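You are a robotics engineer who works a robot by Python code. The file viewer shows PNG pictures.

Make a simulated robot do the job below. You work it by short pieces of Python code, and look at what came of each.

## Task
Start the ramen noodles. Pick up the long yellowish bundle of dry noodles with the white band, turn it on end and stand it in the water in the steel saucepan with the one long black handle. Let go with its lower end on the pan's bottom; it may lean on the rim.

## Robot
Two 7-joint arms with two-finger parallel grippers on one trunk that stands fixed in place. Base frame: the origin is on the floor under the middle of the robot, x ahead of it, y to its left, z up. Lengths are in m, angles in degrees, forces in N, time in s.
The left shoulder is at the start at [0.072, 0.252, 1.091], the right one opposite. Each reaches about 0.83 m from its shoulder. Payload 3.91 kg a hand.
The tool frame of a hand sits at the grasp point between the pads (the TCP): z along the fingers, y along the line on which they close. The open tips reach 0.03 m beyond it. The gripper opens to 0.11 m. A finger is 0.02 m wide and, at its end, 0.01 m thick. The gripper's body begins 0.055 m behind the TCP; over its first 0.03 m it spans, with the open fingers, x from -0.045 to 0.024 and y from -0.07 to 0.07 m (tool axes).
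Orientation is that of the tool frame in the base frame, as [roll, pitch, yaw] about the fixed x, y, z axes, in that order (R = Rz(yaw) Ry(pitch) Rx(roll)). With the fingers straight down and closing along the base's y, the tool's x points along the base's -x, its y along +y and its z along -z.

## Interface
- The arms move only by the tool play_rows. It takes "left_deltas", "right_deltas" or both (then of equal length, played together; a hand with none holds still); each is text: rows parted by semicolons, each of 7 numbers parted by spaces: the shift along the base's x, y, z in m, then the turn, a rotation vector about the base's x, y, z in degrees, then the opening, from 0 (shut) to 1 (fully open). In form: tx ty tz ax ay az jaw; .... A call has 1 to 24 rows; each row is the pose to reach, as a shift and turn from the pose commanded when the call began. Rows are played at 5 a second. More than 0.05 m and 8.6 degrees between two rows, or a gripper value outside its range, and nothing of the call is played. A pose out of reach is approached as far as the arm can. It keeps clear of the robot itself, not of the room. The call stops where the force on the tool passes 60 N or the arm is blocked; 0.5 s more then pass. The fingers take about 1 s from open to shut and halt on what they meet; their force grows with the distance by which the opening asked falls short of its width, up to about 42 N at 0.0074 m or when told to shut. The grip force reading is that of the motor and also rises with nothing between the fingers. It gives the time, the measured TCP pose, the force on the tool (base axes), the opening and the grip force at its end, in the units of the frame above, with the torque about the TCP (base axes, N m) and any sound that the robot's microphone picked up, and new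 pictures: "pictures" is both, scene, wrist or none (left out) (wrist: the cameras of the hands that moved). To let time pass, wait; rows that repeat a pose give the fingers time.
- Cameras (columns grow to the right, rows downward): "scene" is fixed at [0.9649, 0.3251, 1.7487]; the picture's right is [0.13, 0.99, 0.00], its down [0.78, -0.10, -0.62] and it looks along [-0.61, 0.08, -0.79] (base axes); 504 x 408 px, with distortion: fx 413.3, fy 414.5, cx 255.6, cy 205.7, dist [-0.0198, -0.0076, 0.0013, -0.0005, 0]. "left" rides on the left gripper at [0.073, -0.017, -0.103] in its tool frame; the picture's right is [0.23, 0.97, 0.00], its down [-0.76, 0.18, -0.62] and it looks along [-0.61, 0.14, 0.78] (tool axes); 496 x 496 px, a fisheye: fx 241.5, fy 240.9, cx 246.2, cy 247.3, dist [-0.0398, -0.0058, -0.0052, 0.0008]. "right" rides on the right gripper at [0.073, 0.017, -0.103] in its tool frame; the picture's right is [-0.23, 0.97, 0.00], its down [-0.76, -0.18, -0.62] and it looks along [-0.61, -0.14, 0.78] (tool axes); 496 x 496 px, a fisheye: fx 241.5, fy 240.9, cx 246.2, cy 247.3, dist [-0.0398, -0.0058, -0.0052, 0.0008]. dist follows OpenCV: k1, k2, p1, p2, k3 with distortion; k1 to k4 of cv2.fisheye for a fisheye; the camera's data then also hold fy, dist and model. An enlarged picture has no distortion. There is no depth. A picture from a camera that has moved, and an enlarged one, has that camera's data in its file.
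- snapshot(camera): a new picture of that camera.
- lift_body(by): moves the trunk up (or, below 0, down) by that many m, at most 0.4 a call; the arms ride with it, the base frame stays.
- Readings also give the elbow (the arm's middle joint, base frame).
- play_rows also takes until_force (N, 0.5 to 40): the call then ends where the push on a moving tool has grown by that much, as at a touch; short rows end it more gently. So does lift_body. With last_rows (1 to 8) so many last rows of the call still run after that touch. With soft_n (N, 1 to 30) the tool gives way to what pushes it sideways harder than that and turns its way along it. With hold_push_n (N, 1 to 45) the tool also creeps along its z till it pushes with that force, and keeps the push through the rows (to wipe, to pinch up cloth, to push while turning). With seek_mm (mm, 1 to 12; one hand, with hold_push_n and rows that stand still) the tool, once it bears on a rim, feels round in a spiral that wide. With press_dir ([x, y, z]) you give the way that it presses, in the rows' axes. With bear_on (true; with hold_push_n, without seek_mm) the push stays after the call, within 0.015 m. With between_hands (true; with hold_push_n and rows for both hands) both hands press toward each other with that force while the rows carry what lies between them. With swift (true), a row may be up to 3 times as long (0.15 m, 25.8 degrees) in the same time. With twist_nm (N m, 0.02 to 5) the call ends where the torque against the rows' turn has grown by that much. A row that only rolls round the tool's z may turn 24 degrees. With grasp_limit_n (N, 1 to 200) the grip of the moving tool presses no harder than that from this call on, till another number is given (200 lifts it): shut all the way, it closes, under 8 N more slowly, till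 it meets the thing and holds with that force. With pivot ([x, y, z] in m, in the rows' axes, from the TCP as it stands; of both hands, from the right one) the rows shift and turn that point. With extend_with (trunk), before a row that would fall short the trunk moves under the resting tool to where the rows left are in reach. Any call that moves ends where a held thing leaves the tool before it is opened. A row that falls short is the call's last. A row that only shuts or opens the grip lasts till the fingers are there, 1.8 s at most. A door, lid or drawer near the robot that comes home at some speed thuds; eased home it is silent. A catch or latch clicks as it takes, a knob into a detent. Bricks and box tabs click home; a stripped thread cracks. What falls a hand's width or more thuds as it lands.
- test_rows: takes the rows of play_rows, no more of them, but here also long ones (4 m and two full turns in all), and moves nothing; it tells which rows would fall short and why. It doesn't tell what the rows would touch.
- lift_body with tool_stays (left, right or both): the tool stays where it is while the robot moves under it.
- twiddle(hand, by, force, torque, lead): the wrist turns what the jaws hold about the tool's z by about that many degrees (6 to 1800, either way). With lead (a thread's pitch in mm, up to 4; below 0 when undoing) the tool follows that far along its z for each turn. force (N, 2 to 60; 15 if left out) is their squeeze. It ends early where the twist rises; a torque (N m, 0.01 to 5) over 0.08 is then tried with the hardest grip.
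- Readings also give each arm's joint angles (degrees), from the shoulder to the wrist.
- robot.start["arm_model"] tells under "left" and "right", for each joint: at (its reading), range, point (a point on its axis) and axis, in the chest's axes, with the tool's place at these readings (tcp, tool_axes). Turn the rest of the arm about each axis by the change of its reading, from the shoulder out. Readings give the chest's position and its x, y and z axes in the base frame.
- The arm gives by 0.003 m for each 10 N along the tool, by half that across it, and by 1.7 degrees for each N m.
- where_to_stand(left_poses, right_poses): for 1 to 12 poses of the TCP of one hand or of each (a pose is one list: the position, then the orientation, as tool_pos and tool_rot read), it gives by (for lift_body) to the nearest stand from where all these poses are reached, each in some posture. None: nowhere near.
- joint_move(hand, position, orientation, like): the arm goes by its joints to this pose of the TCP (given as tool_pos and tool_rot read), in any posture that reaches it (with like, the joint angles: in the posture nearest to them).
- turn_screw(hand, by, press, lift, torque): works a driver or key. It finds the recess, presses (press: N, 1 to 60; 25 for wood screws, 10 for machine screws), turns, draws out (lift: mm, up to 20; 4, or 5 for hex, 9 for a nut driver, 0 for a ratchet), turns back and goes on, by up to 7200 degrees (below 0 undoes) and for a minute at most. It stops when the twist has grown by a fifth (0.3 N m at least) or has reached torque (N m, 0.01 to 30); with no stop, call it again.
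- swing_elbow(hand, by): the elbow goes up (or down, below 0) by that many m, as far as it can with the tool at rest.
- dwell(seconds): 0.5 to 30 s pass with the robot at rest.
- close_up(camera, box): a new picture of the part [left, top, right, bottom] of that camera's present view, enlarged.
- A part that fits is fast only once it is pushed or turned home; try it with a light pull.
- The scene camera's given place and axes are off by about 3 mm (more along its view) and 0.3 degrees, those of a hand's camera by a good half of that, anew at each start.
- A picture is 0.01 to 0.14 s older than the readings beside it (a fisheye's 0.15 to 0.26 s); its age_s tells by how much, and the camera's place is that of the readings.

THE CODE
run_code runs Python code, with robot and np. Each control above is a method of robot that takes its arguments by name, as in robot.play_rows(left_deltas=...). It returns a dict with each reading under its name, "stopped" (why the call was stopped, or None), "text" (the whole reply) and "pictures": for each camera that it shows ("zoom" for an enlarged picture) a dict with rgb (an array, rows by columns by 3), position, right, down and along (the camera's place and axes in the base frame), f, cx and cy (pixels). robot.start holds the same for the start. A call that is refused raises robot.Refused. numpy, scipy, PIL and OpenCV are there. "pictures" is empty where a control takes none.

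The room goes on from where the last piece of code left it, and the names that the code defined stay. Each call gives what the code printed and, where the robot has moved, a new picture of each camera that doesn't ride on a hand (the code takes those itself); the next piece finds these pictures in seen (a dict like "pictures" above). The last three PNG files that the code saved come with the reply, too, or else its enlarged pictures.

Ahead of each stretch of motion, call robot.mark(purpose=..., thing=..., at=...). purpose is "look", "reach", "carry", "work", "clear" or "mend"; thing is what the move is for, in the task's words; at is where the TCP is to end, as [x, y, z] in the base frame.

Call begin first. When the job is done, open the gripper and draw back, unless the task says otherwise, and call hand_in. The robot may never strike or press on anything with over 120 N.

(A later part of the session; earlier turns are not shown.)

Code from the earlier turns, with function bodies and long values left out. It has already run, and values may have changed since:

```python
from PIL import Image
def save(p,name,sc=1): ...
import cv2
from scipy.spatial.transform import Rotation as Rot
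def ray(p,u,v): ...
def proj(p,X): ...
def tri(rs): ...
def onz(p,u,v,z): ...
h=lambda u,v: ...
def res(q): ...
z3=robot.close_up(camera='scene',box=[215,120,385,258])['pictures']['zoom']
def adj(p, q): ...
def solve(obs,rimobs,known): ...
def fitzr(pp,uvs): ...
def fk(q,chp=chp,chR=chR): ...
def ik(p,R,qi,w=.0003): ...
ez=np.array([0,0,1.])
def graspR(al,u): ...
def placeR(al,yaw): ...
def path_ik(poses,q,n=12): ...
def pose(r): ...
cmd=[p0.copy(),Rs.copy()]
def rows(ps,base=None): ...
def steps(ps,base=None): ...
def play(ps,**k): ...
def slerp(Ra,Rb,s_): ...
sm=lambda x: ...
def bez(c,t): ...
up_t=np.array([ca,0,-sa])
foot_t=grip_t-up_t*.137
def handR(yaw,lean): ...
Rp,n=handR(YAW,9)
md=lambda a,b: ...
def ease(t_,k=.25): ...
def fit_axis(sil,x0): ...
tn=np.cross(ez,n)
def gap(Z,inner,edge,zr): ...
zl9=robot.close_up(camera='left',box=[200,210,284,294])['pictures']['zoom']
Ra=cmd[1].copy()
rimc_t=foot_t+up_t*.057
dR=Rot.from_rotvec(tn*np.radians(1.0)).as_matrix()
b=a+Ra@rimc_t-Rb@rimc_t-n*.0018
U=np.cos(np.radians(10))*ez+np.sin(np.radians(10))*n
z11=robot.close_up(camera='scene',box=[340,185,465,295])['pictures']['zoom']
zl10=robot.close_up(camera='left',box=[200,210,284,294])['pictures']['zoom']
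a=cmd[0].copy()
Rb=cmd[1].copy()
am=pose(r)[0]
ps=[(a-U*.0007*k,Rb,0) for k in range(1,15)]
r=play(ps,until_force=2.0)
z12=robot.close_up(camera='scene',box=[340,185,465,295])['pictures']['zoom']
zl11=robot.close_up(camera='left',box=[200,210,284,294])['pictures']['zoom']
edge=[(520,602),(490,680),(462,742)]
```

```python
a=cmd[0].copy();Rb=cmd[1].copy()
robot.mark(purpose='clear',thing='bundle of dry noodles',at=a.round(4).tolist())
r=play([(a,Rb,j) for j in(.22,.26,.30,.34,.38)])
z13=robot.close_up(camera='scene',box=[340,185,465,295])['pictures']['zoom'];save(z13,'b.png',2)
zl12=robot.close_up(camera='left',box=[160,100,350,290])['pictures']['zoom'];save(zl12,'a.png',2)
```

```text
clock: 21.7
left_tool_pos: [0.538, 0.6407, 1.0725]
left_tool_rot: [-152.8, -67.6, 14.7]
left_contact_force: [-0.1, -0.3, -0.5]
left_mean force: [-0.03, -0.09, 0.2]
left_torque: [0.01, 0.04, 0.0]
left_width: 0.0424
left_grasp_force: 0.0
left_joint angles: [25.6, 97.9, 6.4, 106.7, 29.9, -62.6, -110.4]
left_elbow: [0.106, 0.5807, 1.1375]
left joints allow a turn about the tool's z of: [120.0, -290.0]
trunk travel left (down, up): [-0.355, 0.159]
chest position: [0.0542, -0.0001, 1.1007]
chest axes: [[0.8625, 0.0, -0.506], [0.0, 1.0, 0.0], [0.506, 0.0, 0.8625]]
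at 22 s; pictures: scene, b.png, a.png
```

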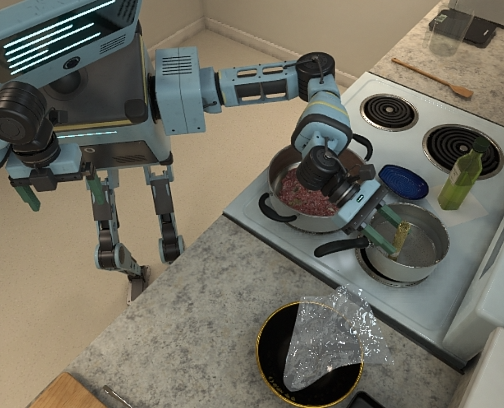

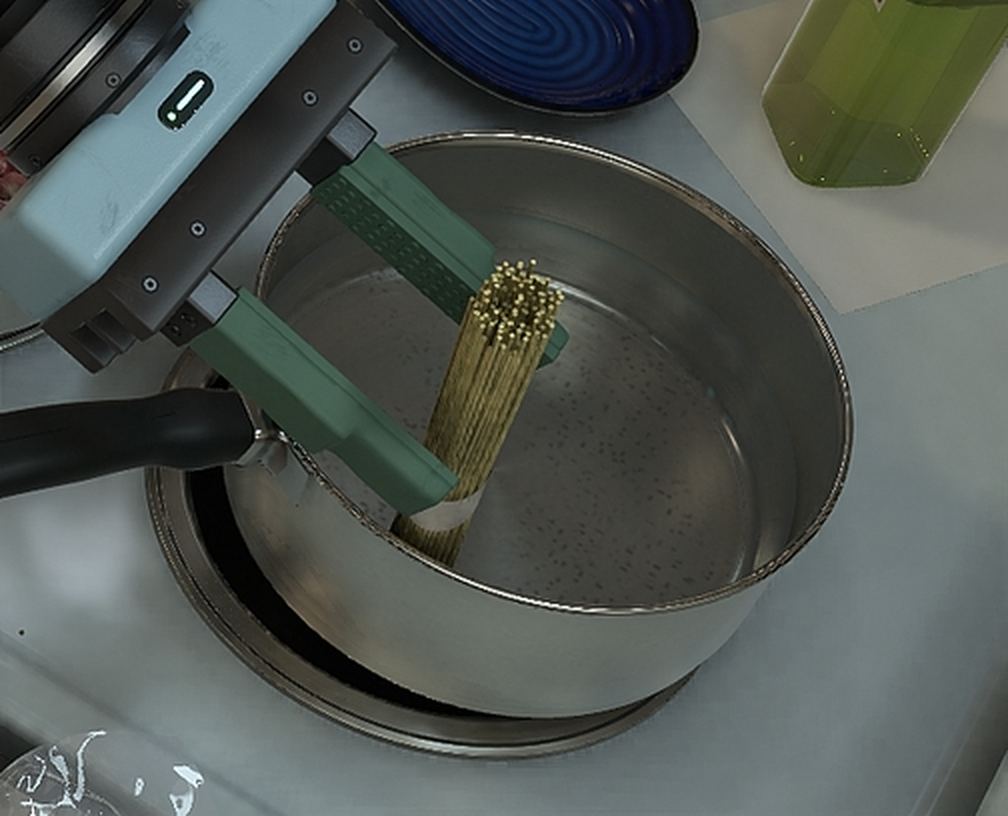

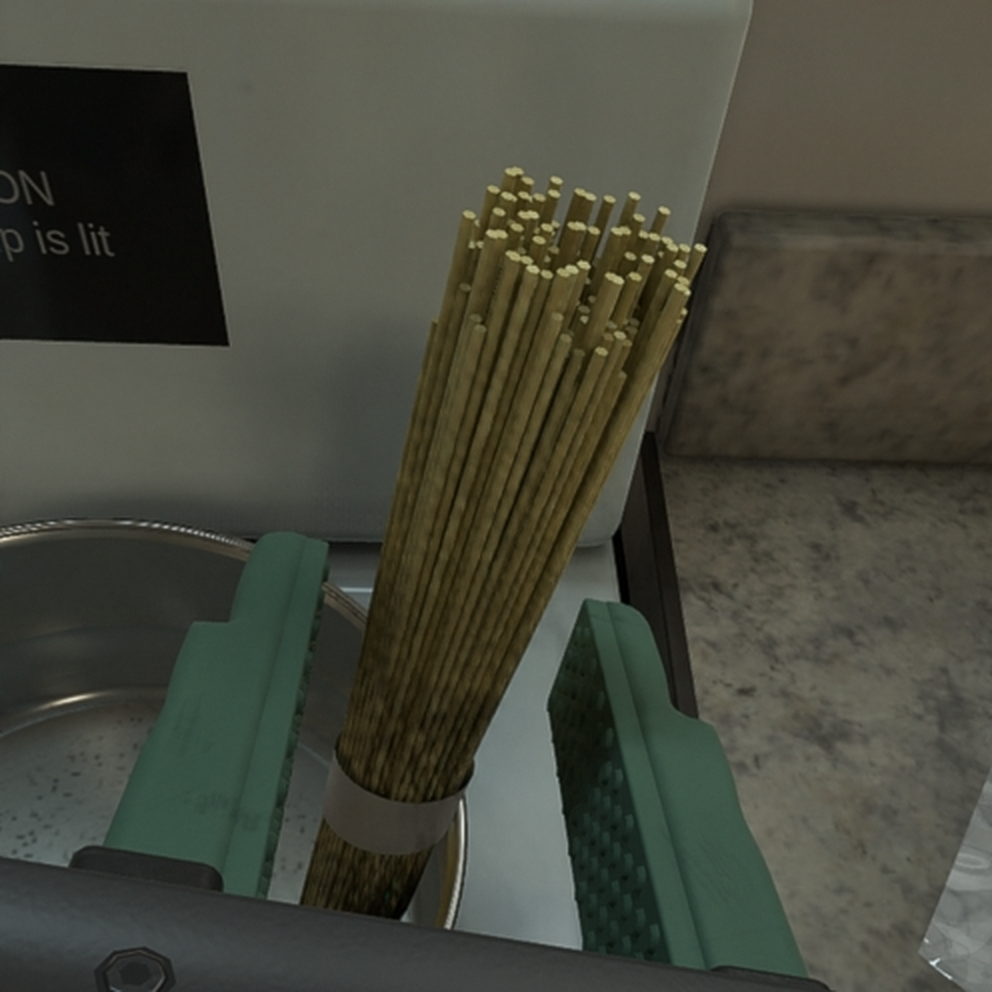

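```python
a=cmd[0].copy();Rb=cmd[1].copy()
end=a-Rb[:,2]*.12+ez*.06
ps=[(bez([a,a-Rb[:,2]*.06+U*.01,end],sm(t_)),Rb,.38+.62*min(1,t_*1.2)) for t_ in np.linspace(0,1,9)[1:]]
t=robot.test_rows(left_deltas=rows(ps))['text'];print(t,steps(ps))
if t.startswith('every'):
    robot.mark(purpose='clear',thing='bundle of dry noodles',at=end.round(4).tolist())
    r=play(ps)
    za=robot.close_up(camera='scene',box=[340,185,465,295])['pictures']['zoom']
    robot.dwell(seconds=3)
    zb=robot.close_up(camera='scene',box=[340,185,465,295])['pictures']['zoom'];save(zb,'b.png',2)
    gr=lambda z:cv2.cvtColor(z['rgb'],cv2.COLOR_RGB2GRAY).astype(np.float32)[125:180,232:287]
    print('shift px',cv2.phaseCorrelate(gr(z13),gr(zb)),cv2.phaseCorrelate(gr(za),gr(zb)))
    L6=robot.snapshot(camera='left')['pictures']['left'];save(L6,'a.png',2)
```

```text
every row is in reach (np.float64(0.028684841980337245), np.float64(0.0))
clock: 23.8
left_tool_pos: [0.4563, 0.5641, 1.1745]
left_tool_rot: [-153.3, -68.0, 15.0]
left_contact_force: [0.1, 0.0, -0.4]
left_torque: [0.02, -0.01, -0.01]
left_width: 0.1101
left_grasp_force: 0.0
left_joint angles: [38.3, 86.5, 24.1, 125.1, 37.6, -92.6, -129.1]
left_elbow: [0.1008, 0.5871, 1.0855]
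left joints allow a turn about the tool's z of: [40.0, -360.0]
trunk travel left (down, up): [-0.355, 0.159]
chest position: [0.0554, -0.0005, 1.1018]
chest axes: [[0.8629, 0.0, -0.5054], [0.0, 1.0, 0.0], [0.5054, 0.0, 0.8629]]
shift px ((0.07654971642066855, 0.01818937785104069), 0.7001426311333975) ((0.002440741062340379, -0.012377679134417008), 0.995658308631844)
at 27 s; pictures: scene, b.png, a.png
```

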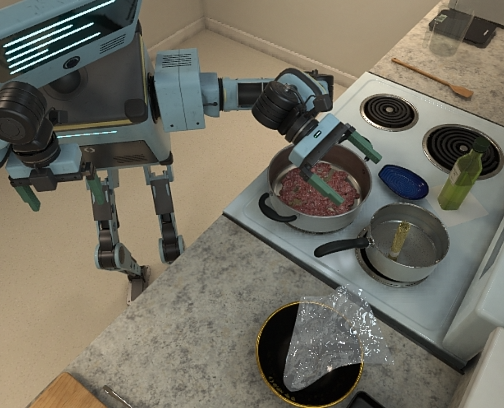

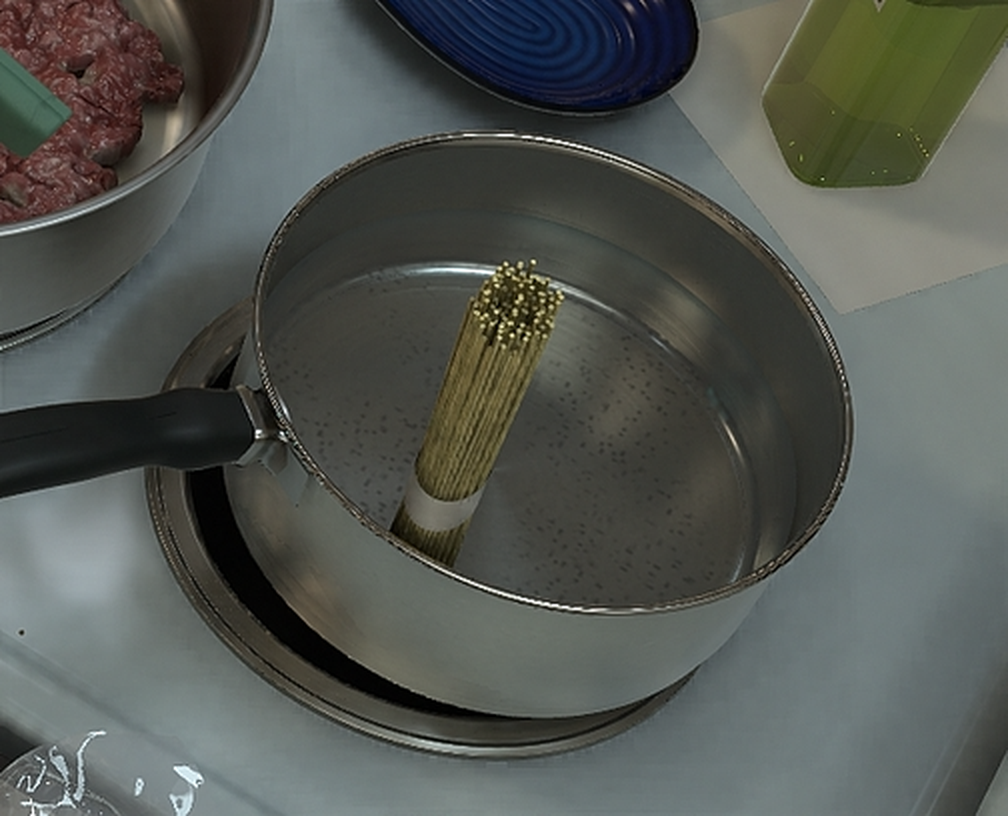

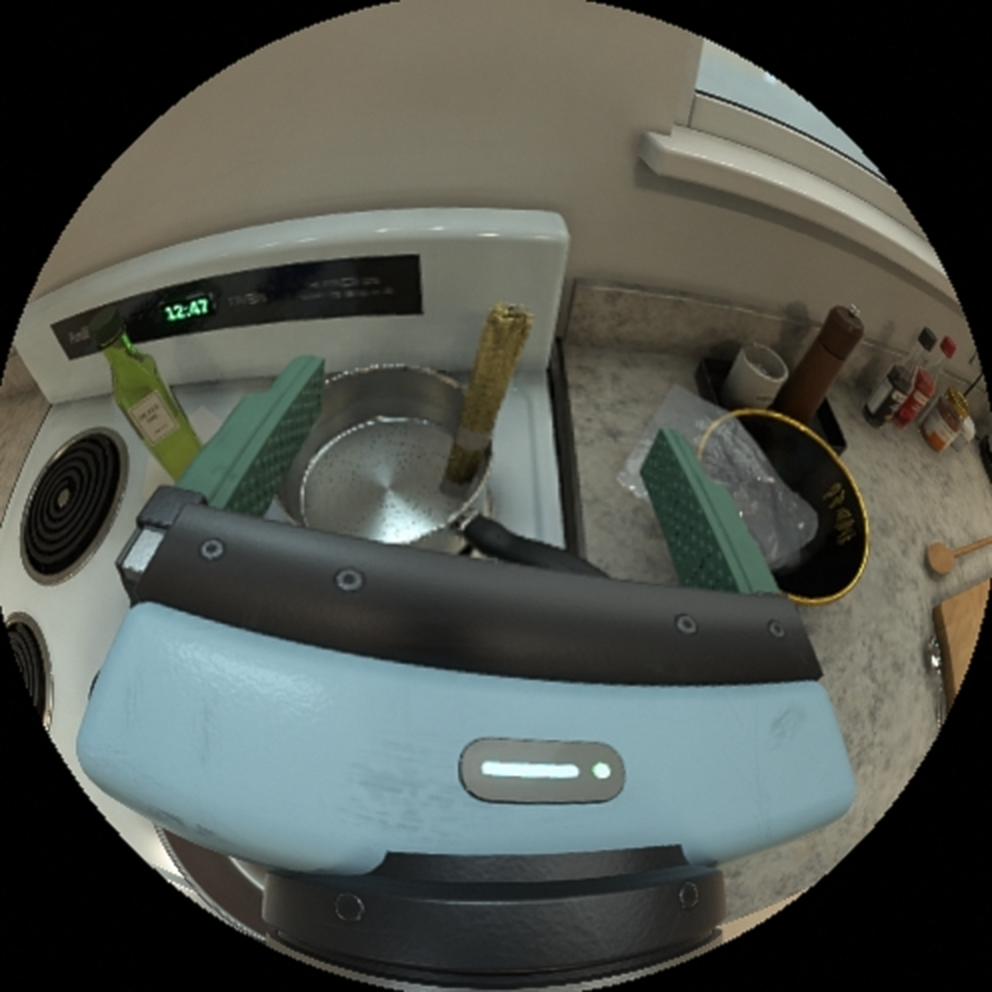

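```python
zf=robot.close_up(camera='left',box=[135,140,285,290])['pictures']['zoom'];save(zf,'a.png',2)
zp=robot.close_up(camera='scene',box=[215,120,385,258])['pictures']['zoom']
Image.fromarray(np.hstack([z3['rgb'],zp['rgb']])).save('b.png')
```

```text
at 27 s; pictures: a.png, b.png
```

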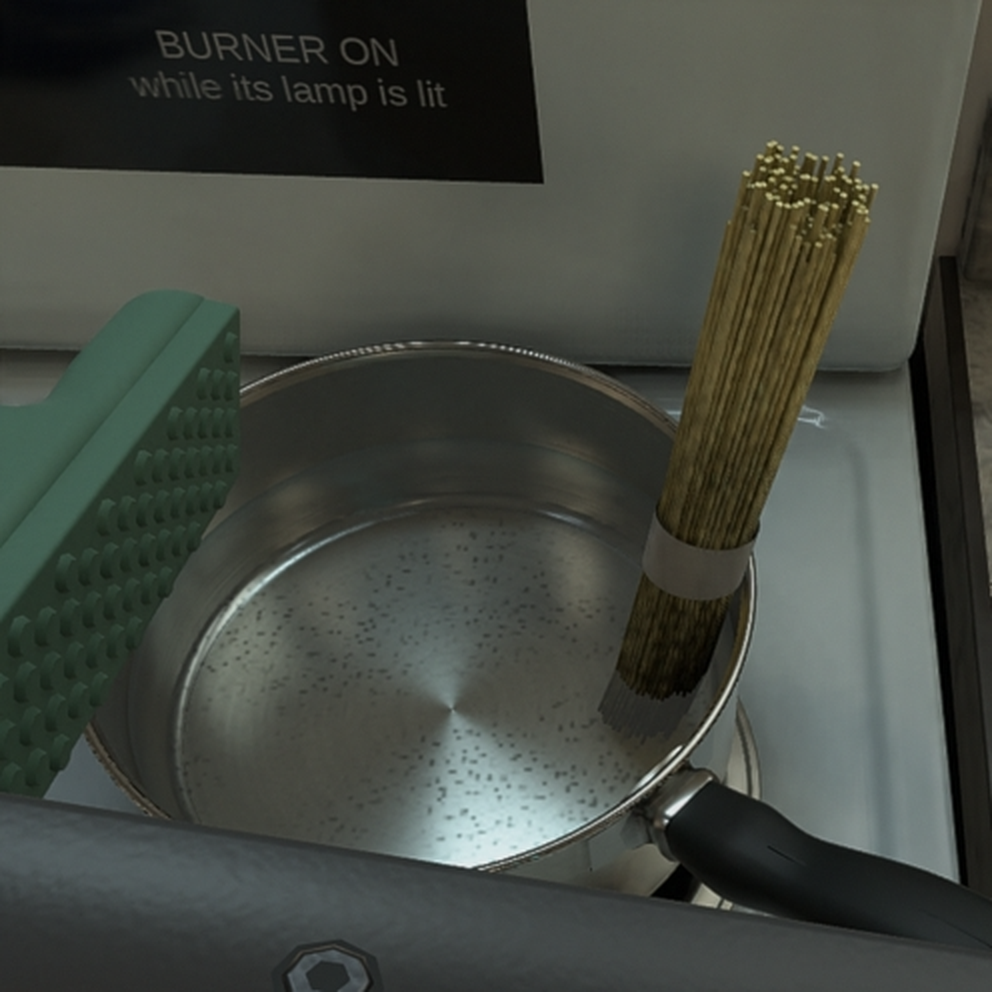

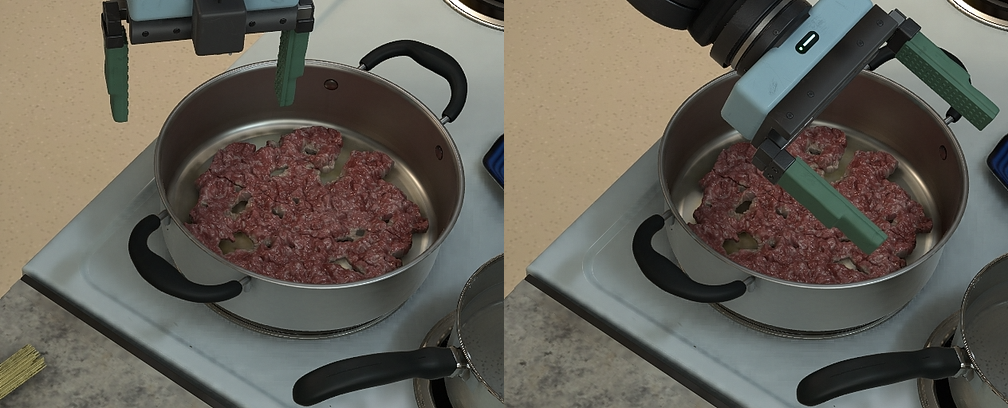

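Request:
hand_in()

```text
Handed in.
```

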